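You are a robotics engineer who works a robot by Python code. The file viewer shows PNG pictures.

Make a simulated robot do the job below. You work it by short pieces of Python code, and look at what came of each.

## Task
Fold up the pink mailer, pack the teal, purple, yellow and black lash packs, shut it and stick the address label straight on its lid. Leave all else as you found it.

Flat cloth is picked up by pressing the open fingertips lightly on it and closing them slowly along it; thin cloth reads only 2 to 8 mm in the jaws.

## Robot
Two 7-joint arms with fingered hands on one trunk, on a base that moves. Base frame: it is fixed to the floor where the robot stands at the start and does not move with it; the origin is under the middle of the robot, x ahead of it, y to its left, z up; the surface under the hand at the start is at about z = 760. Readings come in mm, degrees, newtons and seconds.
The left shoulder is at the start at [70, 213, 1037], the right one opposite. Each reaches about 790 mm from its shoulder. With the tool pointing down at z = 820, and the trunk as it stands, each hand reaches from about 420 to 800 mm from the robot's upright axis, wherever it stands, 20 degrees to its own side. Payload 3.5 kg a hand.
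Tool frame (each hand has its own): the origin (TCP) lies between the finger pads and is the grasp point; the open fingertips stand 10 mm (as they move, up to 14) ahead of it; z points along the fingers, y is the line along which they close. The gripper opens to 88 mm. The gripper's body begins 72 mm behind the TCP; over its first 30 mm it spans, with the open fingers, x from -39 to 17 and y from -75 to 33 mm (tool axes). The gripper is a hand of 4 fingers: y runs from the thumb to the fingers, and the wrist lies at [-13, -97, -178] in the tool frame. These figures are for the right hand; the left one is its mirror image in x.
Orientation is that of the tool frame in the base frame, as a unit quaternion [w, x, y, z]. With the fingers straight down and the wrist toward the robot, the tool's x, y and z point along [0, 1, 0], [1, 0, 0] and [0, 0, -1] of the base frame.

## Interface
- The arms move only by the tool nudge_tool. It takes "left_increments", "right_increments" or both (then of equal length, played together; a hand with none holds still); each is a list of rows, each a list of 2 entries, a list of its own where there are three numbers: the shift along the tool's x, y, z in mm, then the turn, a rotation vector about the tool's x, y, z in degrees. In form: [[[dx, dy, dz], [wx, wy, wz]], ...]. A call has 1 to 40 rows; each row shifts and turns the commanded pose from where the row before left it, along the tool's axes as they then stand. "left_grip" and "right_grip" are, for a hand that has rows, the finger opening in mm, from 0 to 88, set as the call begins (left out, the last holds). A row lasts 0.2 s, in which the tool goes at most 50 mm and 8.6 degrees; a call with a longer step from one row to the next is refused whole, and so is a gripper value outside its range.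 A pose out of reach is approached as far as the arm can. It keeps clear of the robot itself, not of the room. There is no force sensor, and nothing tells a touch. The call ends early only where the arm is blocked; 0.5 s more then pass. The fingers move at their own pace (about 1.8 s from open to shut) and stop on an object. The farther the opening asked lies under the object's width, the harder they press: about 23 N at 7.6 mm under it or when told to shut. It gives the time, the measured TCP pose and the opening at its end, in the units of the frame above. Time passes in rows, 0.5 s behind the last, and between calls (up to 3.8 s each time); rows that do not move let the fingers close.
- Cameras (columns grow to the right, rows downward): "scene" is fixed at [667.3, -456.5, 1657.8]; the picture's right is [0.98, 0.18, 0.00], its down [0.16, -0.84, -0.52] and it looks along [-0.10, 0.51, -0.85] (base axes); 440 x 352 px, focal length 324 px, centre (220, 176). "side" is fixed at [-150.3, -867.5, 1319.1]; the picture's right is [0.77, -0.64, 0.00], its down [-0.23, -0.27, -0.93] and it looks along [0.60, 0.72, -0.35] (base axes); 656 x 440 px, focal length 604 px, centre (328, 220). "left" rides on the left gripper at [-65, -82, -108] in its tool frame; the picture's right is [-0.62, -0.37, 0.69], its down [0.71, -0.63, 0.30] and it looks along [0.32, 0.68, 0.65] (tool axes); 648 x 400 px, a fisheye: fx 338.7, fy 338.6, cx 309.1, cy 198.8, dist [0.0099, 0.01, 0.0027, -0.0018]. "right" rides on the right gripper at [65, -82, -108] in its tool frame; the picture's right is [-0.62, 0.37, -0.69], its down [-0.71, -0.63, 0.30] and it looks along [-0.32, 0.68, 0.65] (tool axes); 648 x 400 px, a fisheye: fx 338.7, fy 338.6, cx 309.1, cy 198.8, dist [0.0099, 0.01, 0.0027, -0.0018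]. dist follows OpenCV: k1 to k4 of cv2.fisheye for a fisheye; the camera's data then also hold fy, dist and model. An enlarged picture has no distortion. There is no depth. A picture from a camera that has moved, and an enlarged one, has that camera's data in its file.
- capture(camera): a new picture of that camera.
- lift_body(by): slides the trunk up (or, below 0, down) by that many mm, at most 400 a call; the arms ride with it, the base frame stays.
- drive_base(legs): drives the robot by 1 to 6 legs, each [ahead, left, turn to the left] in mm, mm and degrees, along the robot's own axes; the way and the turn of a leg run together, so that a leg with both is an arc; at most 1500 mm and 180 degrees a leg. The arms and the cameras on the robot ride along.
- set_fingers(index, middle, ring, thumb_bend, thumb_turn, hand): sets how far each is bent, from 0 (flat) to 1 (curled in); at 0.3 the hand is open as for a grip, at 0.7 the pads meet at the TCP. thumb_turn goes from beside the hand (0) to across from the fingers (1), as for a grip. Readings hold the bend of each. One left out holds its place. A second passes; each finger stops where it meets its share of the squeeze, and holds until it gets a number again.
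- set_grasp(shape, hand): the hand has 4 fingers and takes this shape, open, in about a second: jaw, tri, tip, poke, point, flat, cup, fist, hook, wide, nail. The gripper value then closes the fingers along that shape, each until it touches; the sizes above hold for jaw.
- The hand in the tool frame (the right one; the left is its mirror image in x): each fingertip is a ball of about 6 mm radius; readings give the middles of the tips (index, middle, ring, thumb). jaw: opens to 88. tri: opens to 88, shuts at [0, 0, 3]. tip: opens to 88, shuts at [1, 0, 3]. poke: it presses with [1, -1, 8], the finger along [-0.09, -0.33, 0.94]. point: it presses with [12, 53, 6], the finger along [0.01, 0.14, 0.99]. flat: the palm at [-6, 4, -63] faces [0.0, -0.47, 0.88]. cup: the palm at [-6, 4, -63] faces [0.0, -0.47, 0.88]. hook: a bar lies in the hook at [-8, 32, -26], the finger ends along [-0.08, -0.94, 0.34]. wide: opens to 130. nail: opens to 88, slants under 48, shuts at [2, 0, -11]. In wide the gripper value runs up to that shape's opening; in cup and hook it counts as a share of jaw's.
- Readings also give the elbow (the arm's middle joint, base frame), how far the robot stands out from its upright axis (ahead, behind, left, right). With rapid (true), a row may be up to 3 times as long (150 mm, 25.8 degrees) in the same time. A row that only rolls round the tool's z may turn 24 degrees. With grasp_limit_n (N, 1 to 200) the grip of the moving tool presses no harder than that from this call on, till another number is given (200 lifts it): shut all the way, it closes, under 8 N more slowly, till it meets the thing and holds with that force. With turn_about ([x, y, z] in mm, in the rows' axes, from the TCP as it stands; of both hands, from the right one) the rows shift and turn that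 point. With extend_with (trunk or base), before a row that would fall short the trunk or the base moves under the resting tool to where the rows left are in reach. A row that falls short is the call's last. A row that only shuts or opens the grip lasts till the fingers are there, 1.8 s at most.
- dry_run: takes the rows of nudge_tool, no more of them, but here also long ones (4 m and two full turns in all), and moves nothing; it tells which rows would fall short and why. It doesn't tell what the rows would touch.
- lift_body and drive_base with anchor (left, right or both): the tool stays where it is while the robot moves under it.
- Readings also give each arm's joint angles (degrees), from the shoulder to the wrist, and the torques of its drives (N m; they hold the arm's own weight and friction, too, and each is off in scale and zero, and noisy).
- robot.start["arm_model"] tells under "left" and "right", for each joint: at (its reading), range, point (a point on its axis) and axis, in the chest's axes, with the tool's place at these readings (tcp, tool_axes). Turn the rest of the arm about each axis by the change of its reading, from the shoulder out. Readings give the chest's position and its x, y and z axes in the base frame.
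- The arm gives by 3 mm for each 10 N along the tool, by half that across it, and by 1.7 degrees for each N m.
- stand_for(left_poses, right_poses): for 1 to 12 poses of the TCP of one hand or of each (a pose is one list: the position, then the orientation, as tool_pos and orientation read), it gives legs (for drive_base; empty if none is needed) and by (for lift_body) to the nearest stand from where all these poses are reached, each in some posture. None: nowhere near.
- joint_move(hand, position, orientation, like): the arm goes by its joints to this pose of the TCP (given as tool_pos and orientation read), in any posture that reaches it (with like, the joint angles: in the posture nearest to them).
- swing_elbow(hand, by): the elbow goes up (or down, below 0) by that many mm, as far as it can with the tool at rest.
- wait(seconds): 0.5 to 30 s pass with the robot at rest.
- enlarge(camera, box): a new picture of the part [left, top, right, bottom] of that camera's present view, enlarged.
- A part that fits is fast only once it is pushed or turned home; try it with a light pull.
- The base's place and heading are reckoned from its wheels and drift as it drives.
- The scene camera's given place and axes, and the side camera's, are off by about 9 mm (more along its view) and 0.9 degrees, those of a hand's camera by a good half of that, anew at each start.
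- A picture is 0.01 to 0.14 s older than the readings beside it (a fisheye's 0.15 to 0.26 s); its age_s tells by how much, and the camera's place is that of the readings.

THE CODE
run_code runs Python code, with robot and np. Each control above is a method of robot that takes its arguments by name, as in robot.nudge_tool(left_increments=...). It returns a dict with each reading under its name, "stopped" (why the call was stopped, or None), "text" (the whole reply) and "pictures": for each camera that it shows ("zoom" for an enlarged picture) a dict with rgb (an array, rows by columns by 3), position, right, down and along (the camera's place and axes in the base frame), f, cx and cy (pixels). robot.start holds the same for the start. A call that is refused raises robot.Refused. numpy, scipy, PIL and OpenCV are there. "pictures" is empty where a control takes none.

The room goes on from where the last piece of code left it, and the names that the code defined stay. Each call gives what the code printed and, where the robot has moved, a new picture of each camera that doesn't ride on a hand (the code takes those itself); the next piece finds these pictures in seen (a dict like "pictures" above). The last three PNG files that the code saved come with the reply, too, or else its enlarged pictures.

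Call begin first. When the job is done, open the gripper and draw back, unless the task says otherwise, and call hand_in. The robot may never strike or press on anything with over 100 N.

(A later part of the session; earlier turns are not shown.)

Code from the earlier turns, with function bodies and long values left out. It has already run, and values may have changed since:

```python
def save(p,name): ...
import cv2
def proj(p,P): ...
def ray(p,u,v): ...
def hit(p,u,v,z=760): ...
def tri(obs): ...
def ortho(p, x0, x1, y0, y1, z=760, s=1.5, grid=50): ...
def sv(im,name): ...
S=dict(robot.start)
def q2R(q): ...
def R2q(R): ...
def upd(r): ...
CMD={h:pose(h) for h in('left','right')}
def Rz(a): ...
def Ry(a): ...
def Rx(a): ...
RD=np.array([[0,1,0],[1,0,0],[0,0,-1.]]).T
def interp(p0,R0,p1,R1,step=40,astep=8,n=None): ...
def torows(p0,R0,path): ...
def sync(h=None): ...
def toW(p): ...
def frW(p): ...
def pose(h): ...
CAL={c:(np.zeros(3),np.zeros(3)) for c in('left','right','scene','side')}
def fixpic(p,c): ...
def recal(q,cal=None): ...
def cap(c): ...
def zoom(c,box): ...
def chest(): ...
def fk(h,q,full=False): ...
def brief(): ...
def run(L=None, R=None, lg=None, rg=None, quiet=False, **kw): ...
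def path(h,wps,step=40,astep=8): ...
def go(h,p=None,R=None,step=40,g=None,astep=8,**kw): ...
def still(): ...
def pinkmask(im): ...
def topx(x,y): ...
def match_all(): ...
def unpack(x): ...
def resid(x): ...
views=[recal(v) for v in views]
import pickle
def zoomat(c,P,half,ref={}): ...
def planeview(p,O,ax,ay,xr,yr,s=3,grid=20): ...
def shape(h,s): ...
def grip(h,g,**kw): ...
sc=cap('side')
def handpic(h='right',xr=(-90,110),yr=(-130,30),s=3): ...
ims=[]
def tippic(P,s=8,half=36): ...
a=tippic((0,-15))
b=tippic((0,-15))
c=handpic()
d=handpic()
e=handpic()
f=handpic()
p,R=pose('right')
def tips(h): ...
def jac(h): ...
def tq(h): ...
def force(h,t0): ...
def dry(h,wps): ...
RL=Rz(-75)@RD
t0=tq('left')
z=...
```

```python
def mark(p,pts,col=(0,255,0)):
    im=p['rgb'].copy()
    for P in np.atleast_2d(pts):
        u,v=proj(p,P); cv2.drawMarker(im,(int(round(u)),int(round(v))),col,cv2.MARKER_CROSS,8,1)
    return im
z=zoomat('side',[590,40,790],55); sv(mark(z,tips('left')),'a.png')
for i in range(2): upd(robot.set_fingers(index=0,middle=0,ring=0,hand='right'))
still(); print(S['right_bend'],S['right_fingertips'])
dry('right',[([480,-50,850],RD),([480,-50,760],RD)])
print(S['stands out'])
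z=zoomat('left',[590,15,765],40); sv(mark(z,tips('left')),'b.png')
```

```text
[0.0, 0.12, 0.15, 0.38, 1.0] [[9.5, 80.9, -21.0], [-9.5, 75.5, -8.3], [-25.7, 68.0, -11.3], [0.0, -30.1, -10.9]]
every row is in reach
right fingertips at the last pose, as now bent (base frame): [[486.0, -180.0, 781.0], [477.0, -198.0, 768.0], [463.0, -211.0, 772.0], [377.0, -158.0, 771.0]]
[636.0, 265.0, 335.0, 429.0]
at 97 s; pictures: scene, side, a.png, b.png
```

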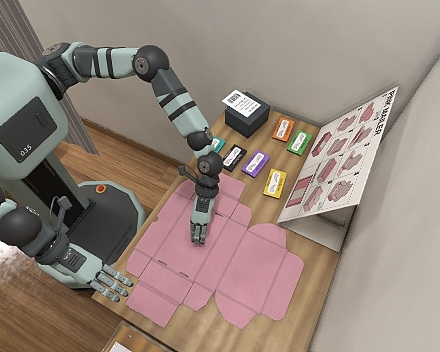

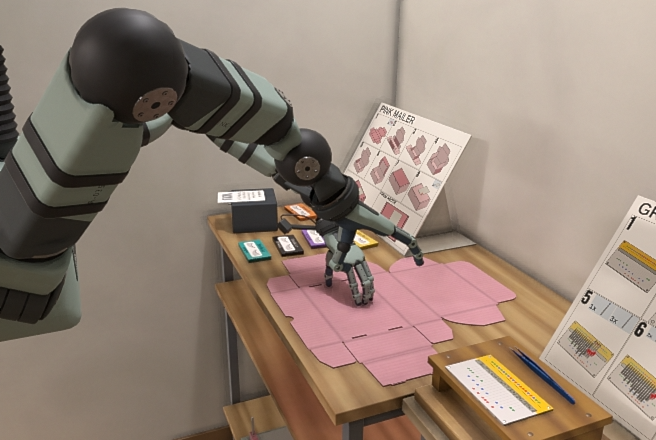

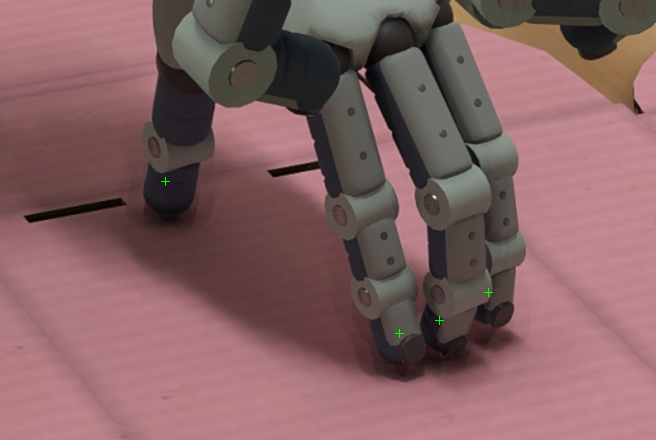

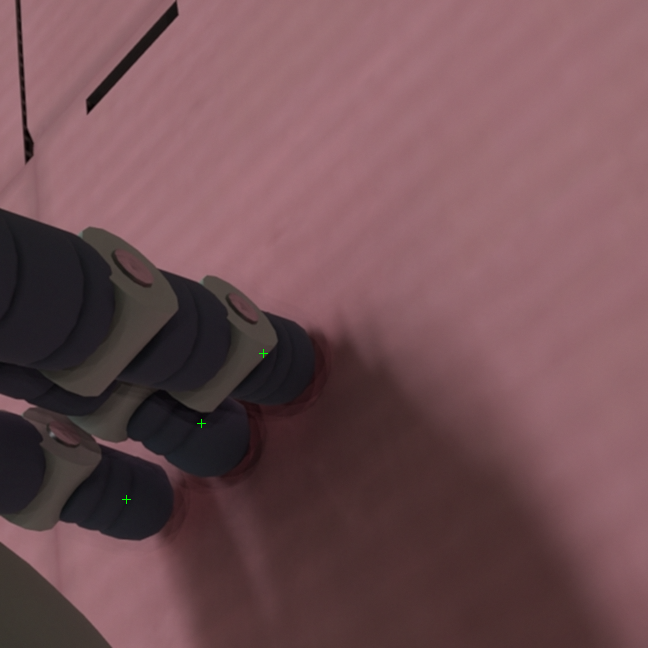

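```python
upd(robot.set_fingers(index=0,middle=0,ring=0,hand='right'))
def tcpfor(pt,off,R): return np.array(pt,float)-R@np.array(off,float)
def pt(h,off):
    p,R=pose(h); return p+R@np.array(off,float)
NT=np.array(S['right_fingertips'][3])+[0,3.2,10.2]; print(NT)
R1=Ry(-5)@RD
go('right',tcpfor([453,-55,850],NT,R1),R1,quiet=True); go('right',tcpfor([453,-55,775],NT,R1),R1,step=25,quiet=True); still(); sync('right')
go('right',tcpfor([453,-55,766],NT,R1),R1,step=10); t0=tq('right')
for z in [764,762,761,760,759,758]:
    go('right',tcpfor([453,-55,z],NT,R1),R1,quiet=True); f=force('right',t0); print(z,pt('right',NT),f,S['right_fingertips'][3])
    if pt('right',NT)[2]-z>1.8: break
save(zoomat('side',[460,-55,765],28),'a.png'); save(zoomat('right',[460,-55,765],25),'b.png')
```

```text
[  0.  -26.9  -0.7]
left p [590.9  64.  771.8] err [ 0.9 -1.   5.8] aerr [-1.2 -0.9 -0.4] w 77.9 q [109.9, 12.8, 27.8, 70.1, -8.6, -33.6, -74.3]
right p [479.5 -54.3 767.1] err [-0.3  0.7 -0.5] aerr [0.2 0.  0.1] w 96.6 q [124.5, -1.5, 39.4, 118.4, 45.7, 28.7, 21.5]
764 [452.7 -54.6 763.7] [0.2 0.3 0.8] [0.0, -30.1, -10.9]
762 [452.7 -55.8 763.7] [ 1.3  0.4 -0.8] [0.0, -30.1, -10.9]
761 [453.1 -53.8 762.4] [-0.6 -0.3  1.5] [0.0, -30.1, -10.9]
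760 [453.5 -54.7 759.6] [ 1.   0.2 -0.3] [0.0, -30.1, -10.9]
759 [454.4 -56.7 757.5] [ 0.6 -0.1 -0.2] [0.0, -30.1, -10.9]
758 [454.  -56.8 757.4] [ 1.7  0.4 -0.5] [0.0, -30.1, -10.9]
at 108 s; pictures: scene, side, a.png, b.png
```

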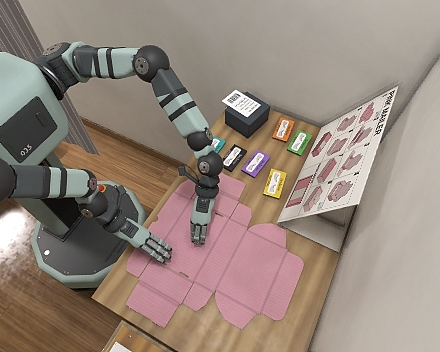

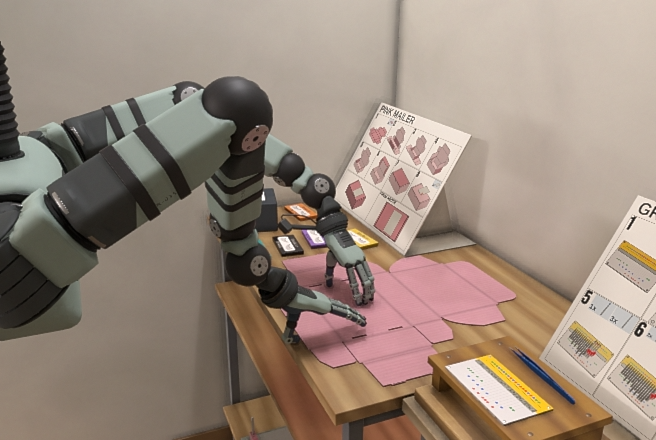

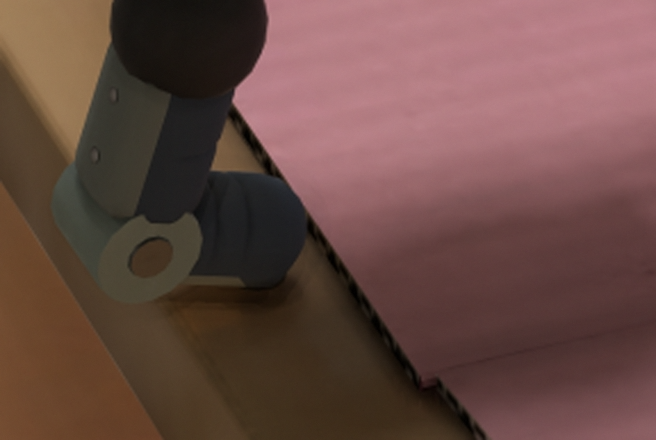

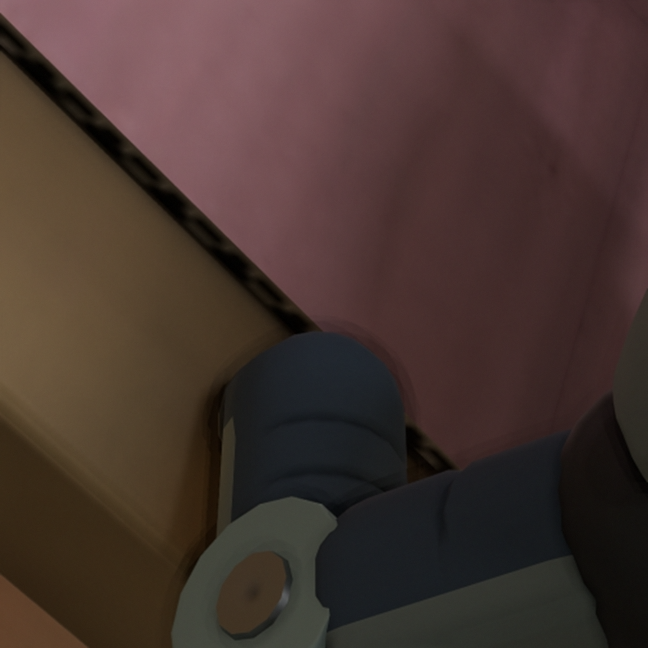

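```python
for z in [757,756,755]:
    go('right',tcpfor([453,-55,z],NT,R1),R1,quiet=True); f=force('right',t0); print(z,pt('right',NT),f,S['right_fingertips'][3])
    if pt('right',NT)[2]-z>1.3: break
zc=z
for x in [457,460,462,464]:
    go('right',tcpfor([x,-55,zc],NT,R1),R1,quiet=True,step=2); f=force('right',t0); print(x,pt('right',NT),f,S['right_fingertips'][3])
save(zoomat('side',[460,-55,765],28),'a.png'); save(zoomat('right',[460,-55,765],25),'b.png')
```

```text
757 [453.9 -55.  758.3] [1.3 0.4 0.1] [0.0, -30.1, -10.9]
756 [454.3 -54.6 758.2] [-1.1 -0.2  5.2] [0.0, -30.1, -10.9]
457 [456.2 -55.  756.8] [-1.4  0.8  4.2] [0.0, -30.1, -10.9]
460 [460.3 -54.4 756.4] [0.4 1.5 0.8] [0.0, -30.3, -11.5]
462 [460.4 -54.3 757.2] [-2.5  0.2  3. ] [1.2, -31.0, -10.8]
464 [462.1 -55.6 757.7] [-4.7  0.1  3.5] [-0.1, -31.7, -10.5]
at 114 s; pictures: scene, side, a.png, b.png
```

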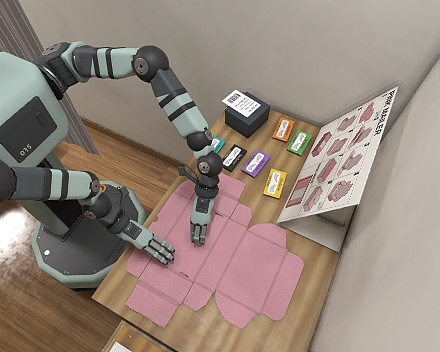

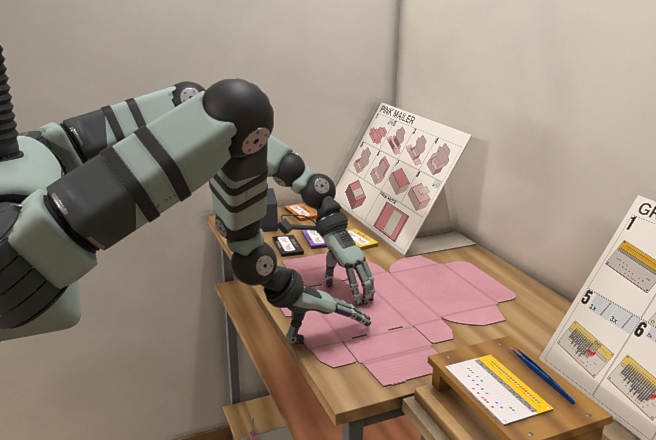

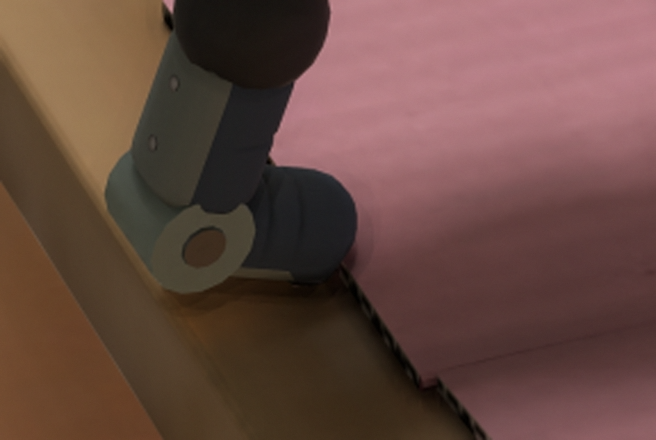

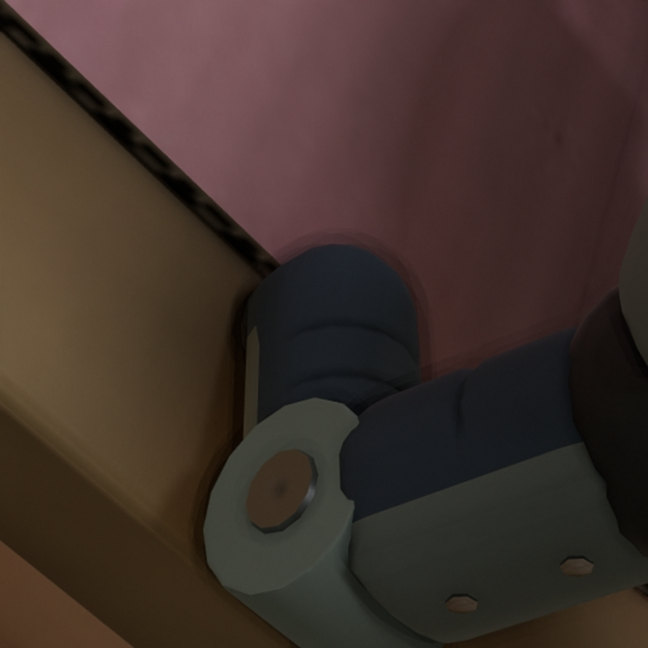

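```python
P=[(tcpfor([465.5,-55,756.5],NT,R1),R1)]
for a in [2,4,6,9,12,15]:
    P.append((tcpfor([523.5-58*np.cos(np.radians(a)),-55,757+58*np.sin(np.radians(a))],NT,R1),R1))
run(R=P); print(pt('right',NT),force('right',t0),S['right_fingertips'][3])
save(zoomat('side',[470,-55,770],45),'a.png'); save(zoomat('right',[460,-55,775],35),'b.png')
```

```text
left p [591.3  64.  771.4] err [ 1.3 -1.   5.4] aerr [-0.9 -0.7 -0.3] w 77.4 q [110.0, 12.6, 27.7, 70.0, -8.3, -33.6, -74.2]
right p [494.3 -54.9 774.7] err [0.  0.1 1. ] aerr [0.3 0.  0.2] w 96.9 q [125.1, -0.4, 38.9, 115.8, 43.8, 26.5, 18.0]
[467.5 -54.9 773.1] [ 0.5  0.3 -1.6] [1.5, -30.1, -10.7]
at 119 s; pictures: scene, side, a.png, b.png
```

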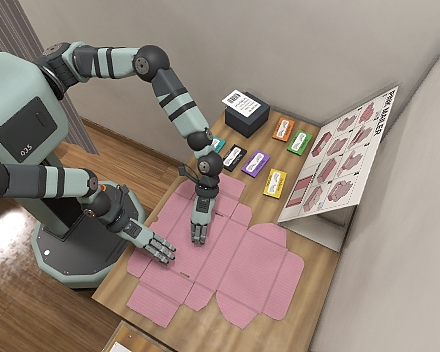

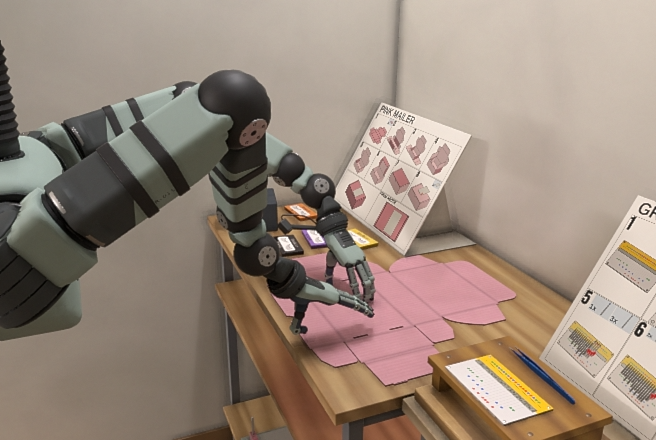

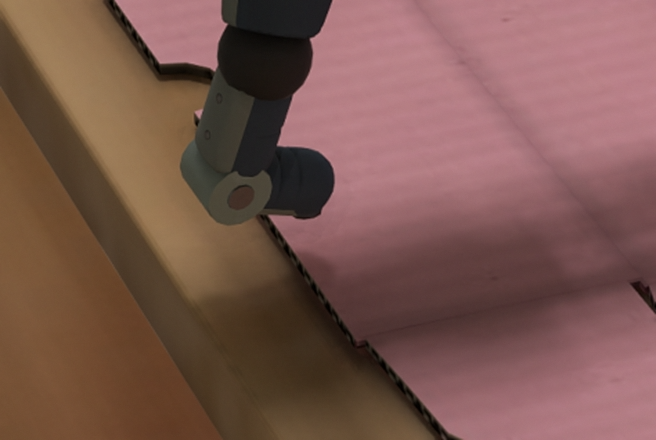

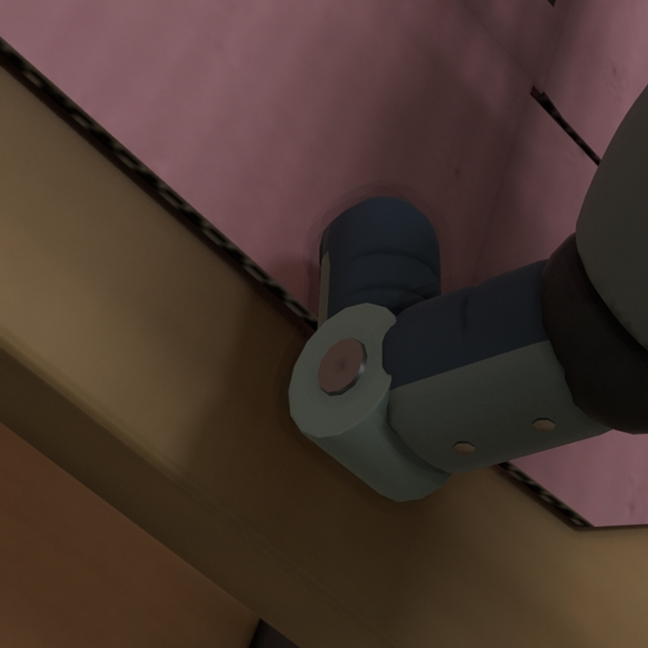

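```python
TEMPL=pinkmask(ortho(views[12],430,930,-260,300,z=761,s=2,grid=0))
go('right',tcpfor([445,-20,830],NT,R1),R1,quiet=True)
shape('right','jaw'); 
for i in range(2): upd(robot.set_fingers(index=1,middle=1,ring=1,hand='right'))
print(S['right_bend'],S['right_fingertips'])
z=zoom('scene',[110,160,320,335]); sv(ortho(z,430,930,-260,300,z=761,s=1.6),'a.png')
sv(handpic(),'b.png')
```

```text
[0.81, 0.92, 0.9, 0.36, 0.99] [[2.9, -12.0, -12.6], [-8.1, -14.9, -36.3], [-18.9, -19.9, -34.8], [0.0, -51.0, 0.6]]
at 126 s; pictures: scene, side, a.png, b.png
```

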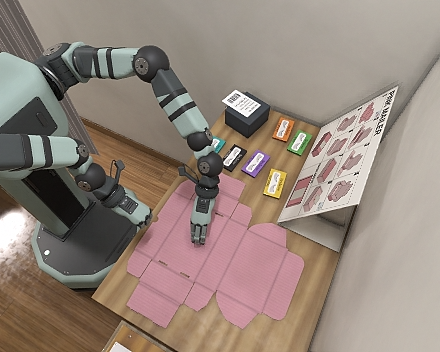

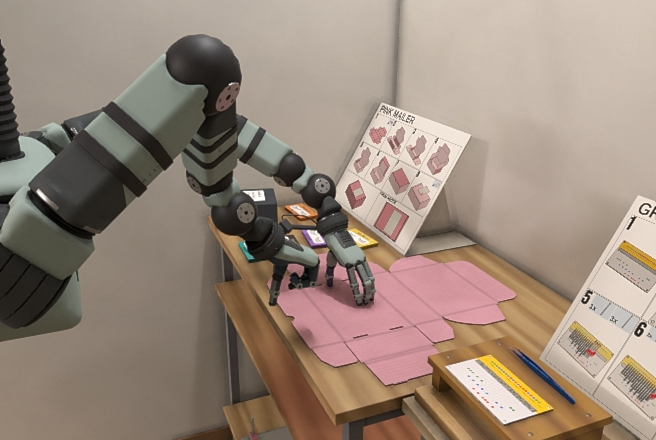

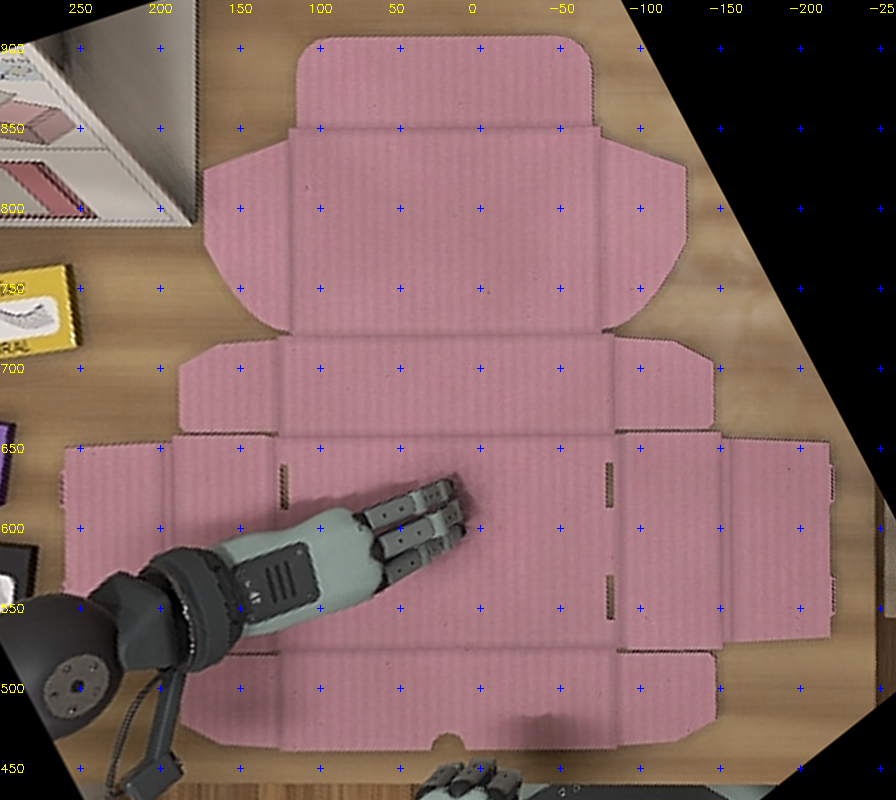

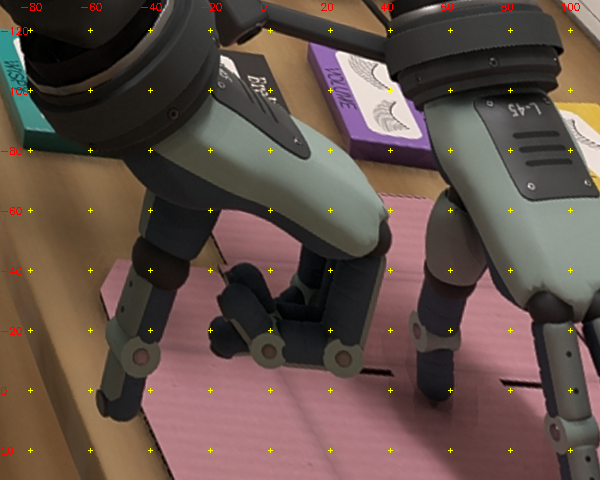

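```python
upd(robot.set_fingers(index=1,middle=1,ring=1,hand='right'));print(S['right_bend'],S['right_fingertips'])
TB=np.array(S['right_fingertips'][3])+[0,0,2.0]
R1=RD
go('right',tcpfor([450,-10,780],TB,R1),R1,step=25,quiet=True); still(); sync('right')
go('right',tcpfor([450,-10,769],TB,R1),R1,step=10,quiet=True); t0=tq('right')
for z in [766,764,763,762,761]:
    go('right',tcpfor([450,-10,z],TB,R1),R1,quiet=True); f=force('right',t0); print(z,pt('right',TB),f,S['right_fingertips'][3])
    if f[2]>3: break
zc=z+0.5
for x in [456,459,461,463]:
    go('right',tcpfor([x,-10,zc],TB,R1),R1,quiet=True,step=2); f=force('right',t0); print(x,pt('right',TB),f,S['right_fingertips'][3])
    if f[0]<-7: break
save(zoomat('side',[460,-10,765],28),'a.png')
P=[]
for a in [3,7,11,15,20]:
    P.append((tcpfor([524.5-(524.5-x)*np.cos(np.radians(a)),-10,zc+62*np.sin(np.radians(a))],TB,R1),R1))
run(R=P); print(pt('right',TB),force('right',t0),S['right_fingertips'][3])
save(zoomat('side',[470,-10,770],45),'b.png')
```

```text
[1.0, 1.0, 1.0, 0.35, 1.0] [[3.7, -5.5, -48.4], [-8.2, -5.8, -47.8], [-20.8, -7.3, -52.9], [0.0, -51.0, 0.6]]
766 [451.1  -9.8 766.5] [ 0.7 -0.   0.2] [0.0, -51.0, 0.6]
764 [450.  -10.3 765.7] [-1.  -1.3  2.7] [0.0, -51.0, 0.6]
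763 [450.9 -11.3 763.9] [1.3 0.3 0.7] [0.0, -51.0, 0.6]
762 [449.5 -10.8 762.7] [1.7 0.6 1.8] [0.0, -51.0, 0.6]
761 [449.2 -10.7 762.4] [ 0.9 -0.1  3.6] [0.0, -51.0, 0.6]
456 [455.8  -9.4 763.4] [-0.4 -0.   1.2] [0.2, -51.8, -0.3]
459 [458.7 -10.4 762.4] [-1.7 -0.5  1.6] [-1.1, -53.3, 0.2]
461 [460.5 -10.3 764.3] [-2.8  0.5  2.2] [-0.1, -54.4, 0.2]
463 [461.7 -10.2 762. ] [-3.8 -0.3  2.1] [0.2, -53.9, -1.0]
left p [590.6  63.1 771.1] err [ 0.6 -1.9  5.1] aerr [-1.1 -0.9 -0.3] w 77.8 q [110.1, 12.6, 27.8, 70.1, -8.4, -33.5, -74.1]
right p [518.5 -10.3 787. ] err [ 0.7 -0.3  1.7] aerr [-0.3  0.   0.1] w 52.8 q [124.5, -5.2, 42.5, 102.5, 44.0, 11.6, 13.6]
[467.5 -10.3 784.4] [-1.1 -1.3  1.5] [0.2, -49.8, 0.2]
at 140 s; pictures: scene, side, a.png, b.png
```

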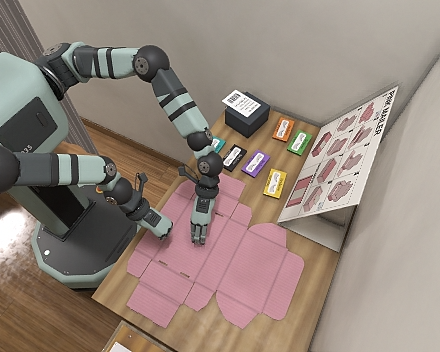

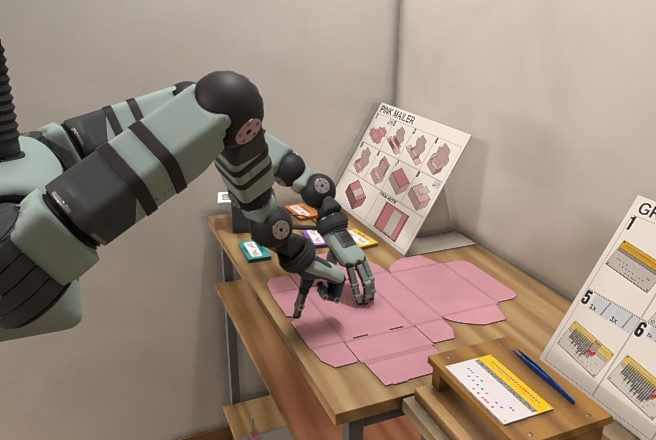

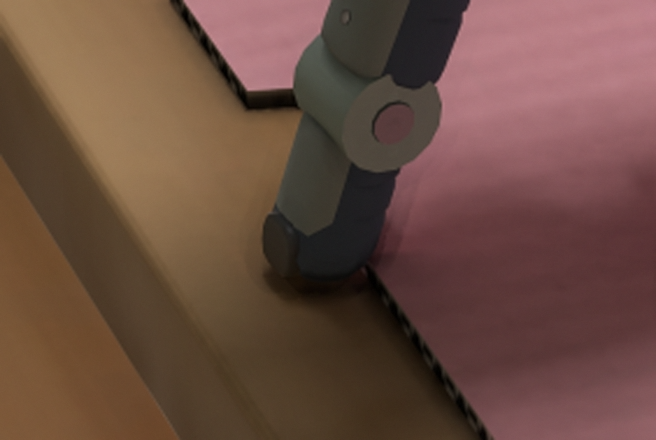

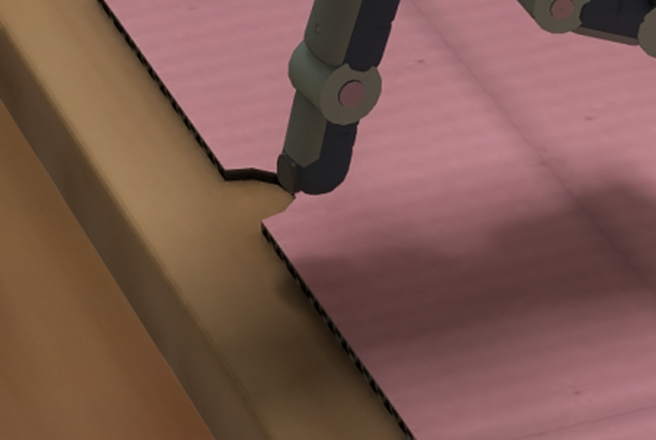

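```python
go('right',[440,-120,850],RD,quiet=True)
shape('right','nail'); grip('right',46)
for i in range(3): upd(robot.set_fingers(index=0,middle=0,ring=0,hand='right'))
print(S['right_bend'],S['right_fingertips'])
p0,R0=CMD['left']; go('left',p0+[0,0,2],R0,quiet=True); go('left',p0+[-47,0,2],R0,step=5); go('left',p0+[-46,0,0],R0)
# mailer model: frame at base centre, x toward lid, y left
def mailer(c,yaw,A,z=760.,pitch=0,roll=0):
    g=lambda k:A.get(k,0); out={}
    def T(R,t): M=np.eye(4);M[:3,:3]=R;M[:3,3]=t;return M
    B=T(Rz(yaw)@Ry(pitch)@Rx(roll),[c[0],c[1],z])
    def add(n,M,pts): out[n]=(M,np.array([(M@[x,y,0,1])[:3] for x,y in pts]))
    def hinge(M,org,dirdeg,ang): return M@T(Rz(dirdeg)@Ry(-ang),[org[0],org[1],0])
    add('base',B,[(-66.5,-107.5),(66.5,-107.5),(66.5,107.5),(-66.5,107.5)])
    for sx in(-1,1):
        for sy in(-1,1): add('slot%d%d'%(sx,sy),B,[(sx*21,sy*99.5),(sx*49,sy*99.5),(sx*49,sy*104),(sx*21,sy*104)])
    Fw=hinge(B,(-66.5,0),180,g('F')); add('F',Fw,[(0,-105),(62.5,-105),(62.5,-10.5),(55,-7.5),(52,0),(55,7.5),(62.5,10.5),(62.5,105),(0,105)])
    Bw=hinge(B,(66.5,0),0,g('B')); add('B',Bw,[(0,-105),(63.5,-105),(63.5,105),(0,105)])
    ear=[(0,3),(59,3),(62.5,6),(62.5,45),(38,58),(0,61)]
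    for n,M,s in(('FR',Fw,1),('FL',Fw,-1),('BL',Bw,1),('BR',Bw,-1)):
        add(n,hinge(M,(0,s*105),s*90,g(n)),[(x,-s*y) for x,y in ear])
    Ld=hinge(Bw,(63.5,0),0,g('lid')); add('lid',Ld,[(0,-97),(129,-97),(129,97),(0,97)])
    add('T',hinge(Ld,(129,0),0,g('T')),[(0,-92.5),(37,-92.5),(51,-87),(57,-72),(57,72),(51,87),(37,92.5),(0,92.5)])
    dust=[(0,2),(14,6),(26,16),(41,35),(54,57),(54,103),(0,122)]
    for n,s in(('DL',1),('DR',-1)): add(n,hinge(Ld,(0,s*97),s*90,g(n)),[(x,-s*y) for x,y in dust])
    for n,s in(('L',1),('R',-1)):
        O=hinge(B,(0,s*107.5),s*90,g('O'+n)); add('O'+n,O,[(0,-67.5),(64,-67.5),(64,67.5),(0,67.5)])
        St=hinge(O,(64,0),0,g('I'+n)/2); add('S'+n,St,[(0,-64),(6,-64),(6,64),(0,64)])
        add('I'+n,hinge(St,(6,0),0,g('I'+n)/2),[(0,-64),(61.5,-61),(61.5,-47),(64.5,-47),(64.5,-23),(61.5,-23),(61.5,23),(64.5,23),(64.5,47),(61.5,47),(61.5,61),(0,64)])
    return out
def overlay(p,m,only=None,col=(0,255,0)):
    im=p['rgb'].copy()
    for n,(M,P) in m.items():
        if only and n not in only: continue
        Q=np.vstack([np.linspace(P[i],P[(i+1)%len(P)],6) for i in range(len(P))])
        if ((Q-p['position'])@p['along']).min()<10: continue
        cv2.polylines(im,[np.round(proj(p,Q)*8).astype(np.int32)],True,col,1,cv2.LINE_AA,3)
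    return im
C=[590-45,20.7];YAW=0;A={}
z=zoom('scene',[100,150,310,335]); sv(ortho(z,380,880,-260,300,z=761,s=1.6),'a.png')
```

```text
[0.0, 0.13, 0.17, 0.38, 1.0] [[10.4, 81.3, -21.7], [-9.1, 75.5, -8.5], [-26.3, 66.5, -11.2], [0.0, -29.0, -11.2]]
left p [546.1  62.7 771.5] err [ 3.1 -2.3  3.5] aerr [-1.  -0.8 -0.2] w 82.3 q [116.3, 16.3, 27.3, 86.2, -6.4, -24.6, -76.1]
right p [ 440.3 -120.4  851.7] err [ 0.3 -0.4  1.7] aerr [-0.3  0.2 -0.1] w 97.3 q [143.5, 16.6, 40.6, 133.4, 45.5, 15.4, 13.0]
left p [546.7  63.9 770.5] err [ 2.7 -1.1  4.5] aerr [-1.2 -0.9 -0.4] w 83.7 q [116.1, 16.5, 27.2, 86.0, -6.7, -24.7, -76.3]
right p [ 440.1 -120.3  851.8] err [ 0.1 -0.3  1.8] aerr [-0.4  0.2  0. ] w 97.3 q [143.4, 16.5, 40.6, 133.3, 45.5, 15.4, 12.9]
at 154 s; pictures: scene, side, a.png
```

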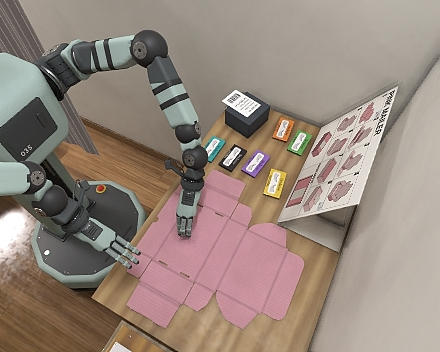

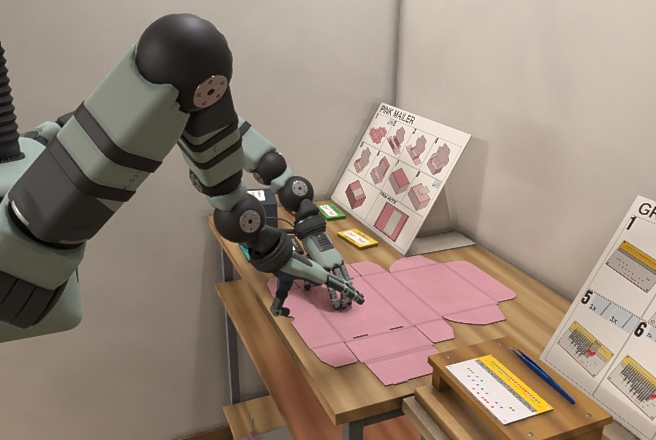

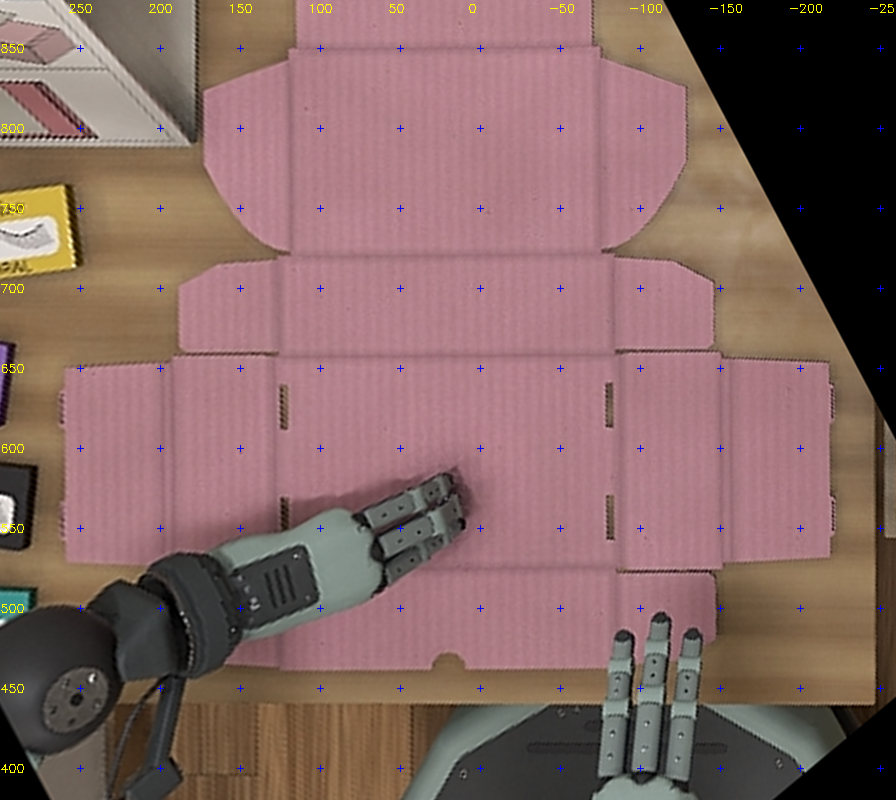

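```python
def fingers(h,n=4,**kw):
    for i in range(n):
        upd(robot.set_fingers(hand=h,**kw)); b=S[h+'_bend']; idx=dict(index=0,middle=1,ring=2,thumb_bend=3,thumb_turn=4)
        if all(abs(b[idx[k]]-v)<0.03 for k,v in kw.items()): break
    print(h,S[h+'_bend'],S[h+'_fingertips'])
def touch(h,off,xy,R,z0,f=12,zmin=755,dz=1.5):
    # lower the tool point 'off' at xy from z0 until force f
    go(h,tcpfor([xy[0],xy[1],z0+6],off,R),R,step=20,quiet=True); sync(h)
    go(h,tcpfor([xy[0],xy[1],z0],off,R),R,step=6,quiet=True); t0=tq(h); z=z0
    while z>zmin:
        z-=dz; go(h,tcpfor([xy[0],xy[1],z],off,R),R,quiet=True); F=force(h,t0)
        if F[2]>f: break
    print(h,'touch cmd z',z,'at',pt(h,off),'F',F,'tips z',tips(h)[:,2]); return t0
go('left',CMD['left'][0]+[0,0,40],quiet=True)
shape('left','flat'); fingers('left',index=0.15,middle=0.05,ring=0.15)
LT=np.array(S['left_fingertips'])[:3].mean(0)
RL=Rz(-60)@RD
go('left',tcpfor([615,25,800],LT,RL),RL,quiet=True)
tl=touch('left',LT,[615,25],RL,774,f=9)
save(zoomat('side',[615,25,780],50),'b.png')
p0,R0=CMD['left']; go('left',p0+[-47,0,0],R0,step=5); print(force('left',tl))
z=zoom('scene',[100,150,310,335]); sv(ortho(z,380,880,-260,300,z=761,s=1.4),'a.png')
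```

```text
left [0.14, 0.05, 0.15, 0.33, 0.05] [[-7.1, 66.8, -7.0], [8.8, 82.4, -10.8], [25.3, 67.9, -7.8], [-34.0, 48.6, -38.3]]
left touch cmd z 760.5 at [614.8  24.8 768.6] F [-0.2 -1.2  9.9] tips z [767.1 771.1 767.5 797.7]
left p [528.2  81.7 757.8] err [ 4.2 -1.5  5.8] aerr [-0.8 -1.  -0. ] w 28.5 q [118.6, 20.8, 26.8, 98.4, -2.0, -7.7, -68.7]
right p [ 440.4 -121.9  851.5] err [ 0.4 -1.9  1.5] aerr [-0.3  0.1 -0.1] w 97.3 q [143.2, 16.5, 40.5, 133.4, 45.4, 15.7, 13.0]
[ 5.8  0.1 10.6]
at 168 s; pictures: scene, side, b.png, a.png
```

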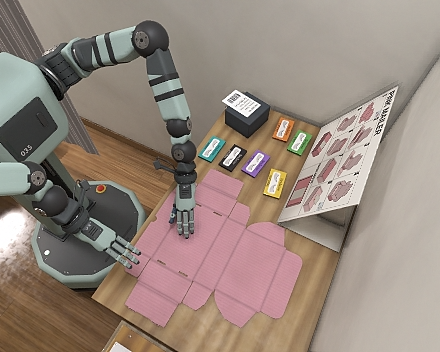

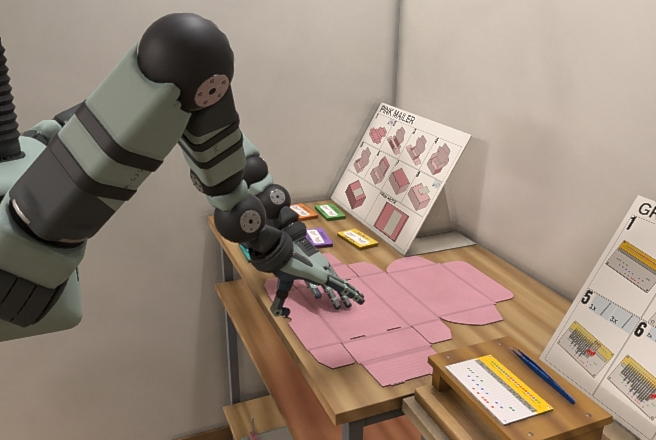

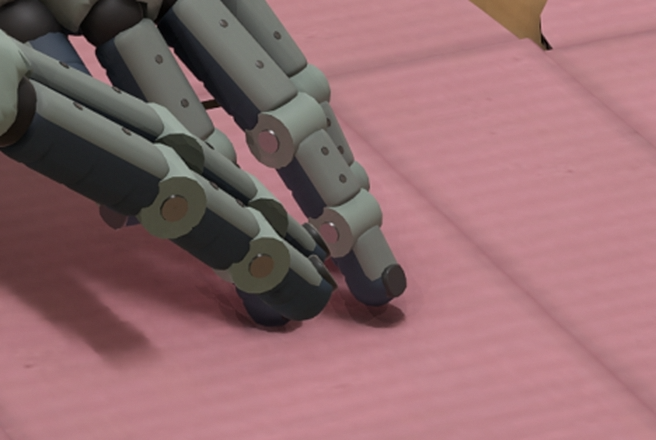

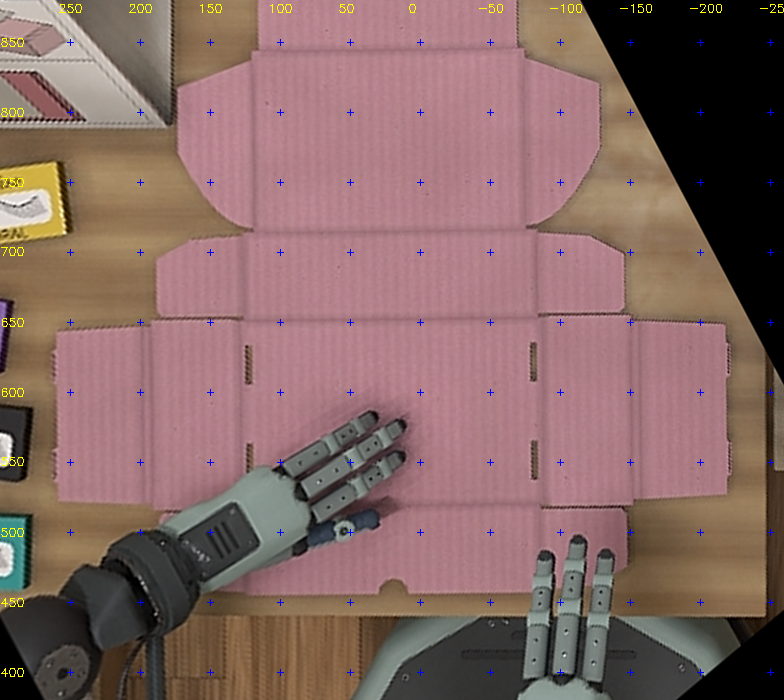

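```python
go('left',CMD['left'][0]+[0,0,50],quiet=True)
shape('left','point'); shape('right','point'); upd(robot.wait(seconds=1.5))
print(S['left_fingertips'],S['right_fingertips'])
PL=np.array(S['left_fingertips'][0])+[0,0,2]; PR=np.array(S['right_fingertips'][0])+[0,0,2]
def both(pl,Rl,pr,Rr,step=40,astep=8,**kw):
    a=path('left',[(pl,Rl)],step,astep); b=path('right',[(pr,Rr)],step,astep); n=max(len(a),len(b))
    return run(L=interp(*CMD['left'],*a[-1],n=n),R=interp(*CMD['right'],*b[-1],n=n),**kw)
both(tcpfor([664,222,820],PL,RD),RD,tcpfor([664,-182,820],PR,RD),RD,quiet=True)
tl=touch('left',PL,[664,222],RD,768,f=2.5,dz=1.2); tr=touch('right',PR,[664,-182],RD,768,f=2.5,dz=1.2)
both(CMD['left'][0]+[-53,0,0.5],RD,CMD['right'][0]+[-53,0,0.5],RD,step=5)
z=zoom('scene',[100,150,310,335]); sv(ortho(z,380,880,-260,300,z=761,s=1.4),'a.png')
```

```text
[[-12.7, 52.9, -0.5], [7.6, -6.1, -48.8], [20.8, -8.8, -53.6], [-15.6, 26.1, -22.8]] [[12.4, 52.9, -0.8], [-8.4, -6.7, -48.2], [-21.5, -8.7, -53.5], [14.6, 25.7, -22.3]]
left touch cmd z 760.7999999999997 at [665.7 221.6 762. ] F [-3.2  1.4  4.3] tips z [763.9 812.1 816.8 786.2]
right touch cmd z 759.5999999999997 at [ 665.3 -182.6  762.8] F [-1.7 -0.4  6.7] tips z [764.6 811.6 816.9 786.1]
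left p [556.9 235.3 763.5] err [-1.2  0.6  0.7] aerr [-0.2 -0.4 -0.1] w 80.7 q [125.2, 29.4, 23.1, 105.7, 23.0, 16.5, -23.2]
right p [ 560.8 -193.1  763.7] err [2.7 1.3 2.4] aerr [ 0.4 -0.6  0. ] w 80.7 q [122.8, 24.6, 28.1, 104.9, 26.9, 17.7, -17.9]
at 191 s; pictures: scene, side, a.png
```

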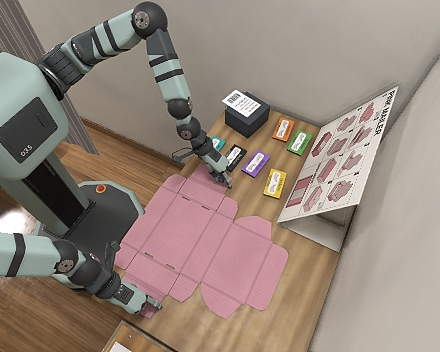

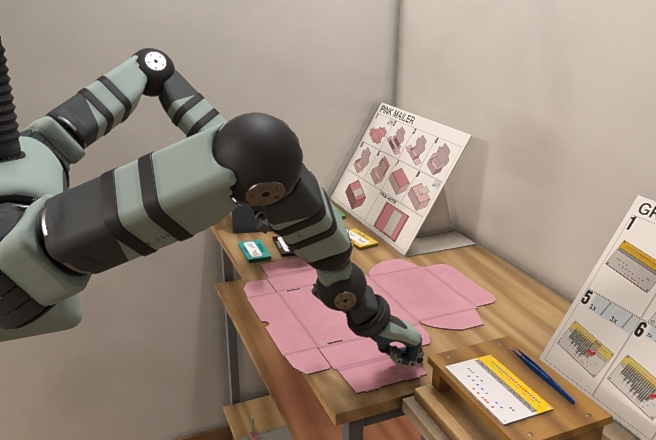

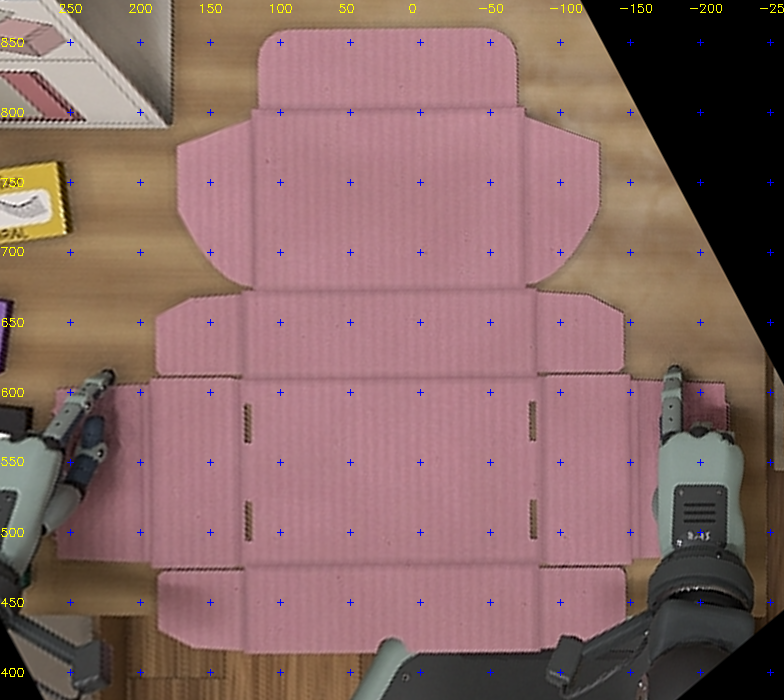

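```python
both(CMD['left'][0]+[3,0,70],RD,CMD['right'][0]+[3,0,70],RD,quiet=True)
shape('left','jaw'); shape('right','nail'); grip('right',46); fingers('right',index=0,middle=0,ring=0,n=5)
RL=Rz(-80)@RD
go('left',[565,62,830],RL,quiet=True)
tl=touch('left',[0,0,0],[565,62],RL,775,f=13)
TB=np.array(S['right_fingertips'][3])+[0,0,2.0]
R1=Ry(-20)@RD
dry('right',[(tcpfor([400,-50,830],TB,R1),R1),(tcpfor([400,-50,746],TB,R1),R1),(tcpfor([426,-50,746],TB,R1),R1)])
```

```text
right [0.0, 0.0, 0.02, 0.38, 1.0] [[10.2, 81.1, -20.7], [-8.6, 89.0, -17.4], [-28.4, 81.0, -19.1], [0.0, -29.9, -10.8]]
left touch cmd z 767.5 at [566.1  60.9 770.7] F [-2.2  4.  13.3] tips z [768.7 768.6 771.9 768.4]
every row is in reach
right fingertips at the last pose, as now bent (base frame): [[452.0, -170.0, 795.0], [455.0, -191.0, 794.0], [442.0, -207.0, 795.0], [352.0, -151.0, 748.0]]
at 209 s; pictures: scene, side
```

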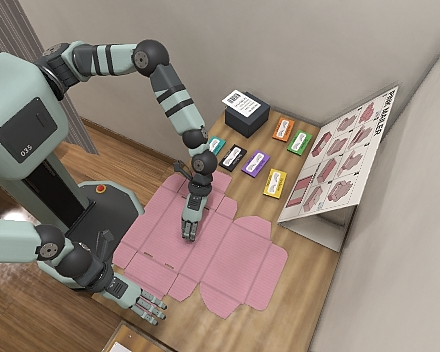

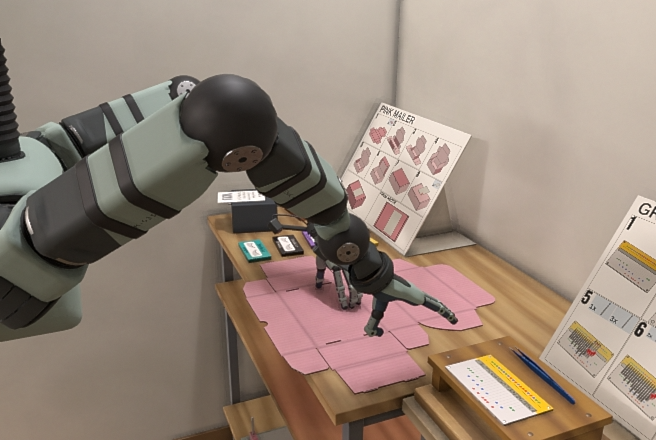

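```python
C=[543.5,21];YAW=0.3
HX=477
def arcF(th,r=52,o=7.5,y=-45): 
    t=np.radians(th); return np.array([HX-r*np.cos(t)-o*np.sin(t),y,760.5+r*np.sin(t)-o*np.cos(t)])
run(R=path('right',[(tcpfor([400,-45,830],TB,R1),R1),(tcpfor([400,-45,747],TB,R1),R1,20)]),quiet=True); sync('right')
go('right',tcpfor([424,-45,748],TB,R1),R1,step=8); tr=tq('right')
save(zoomat('side',[430,-45,765],45),'a.png')
run(R=[(tcpfor(arcF(a),TB,R1),R1) for a in range(0,61,6)]); print(force('right',tr),S['right_fingertips'][3])
z=zoomat('side',[470,-45,785],80); sv(overlay(z,mailer(C,YAW,dict(F=60),z=761)),'b.png')
go('right',tcpfor(arcF(60)+[-45,0,0],TB,R1),R1,step=8); still()
z=zoomat('side',[470,-45,785],80); sv(overlay(z,mailer(C,YAW,dict(F=30),z=761)),'c.png')
```

```text
left p [566.4  60.8 770.3] err [ 1.4 -1.2  2.8] aerr [-0.9 -0.2  0. ] w 86.8 q [111.9, 14.1, 28.5, 75.9, -7.2, -33.4, -78.7]
right p [455.  -46.  749.9] err [-0.1 -1.  -0.1] aerr [ 0.2 -0.1  0.1] w 96.4 q [114.0, -17.5, 39.1, 123.1, 74.9, 47.5, 58.7]
left p [568.7  58.5 775.2] err [ 3.7 -3.5  7.7] aerr [-0.1 -0.7  0.2] w 81.2 q [112.5, 13.5, 28.5, 75.6, -6.6, -33.4, -78.3]
right p [472.4 -49.1 801.1] err [-3.2 -4.1 -2.6] aerr [-0.1 -0.   0.1] w 98.7 q [123.7, -9.4, 44.2, 125.7, 68.4, 42.7, 46.1]
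[-8.2 -3.5 -3.5] [-0.7, -32.3, -11.1]
left p [565.9  59.  773.2] err [ 0.9 -3.   5.7] aerr [-1.1 -0.5  0. ] w 80.7 q [112.0, 14.2, 28.6, 76.0, -7.3, -33.2, -78.7]
right p [430.6 -47.8 803.6] err [-0.  -2.8 -0.1] aerr [ 0.1 -0.   0.1] w 96.6 q [125.9, -17.8, 46.6, 134.3, 78.1, 39.8, 65.8]
at 219 s; pictures: scene, side, a.png, b.png, c.png
```

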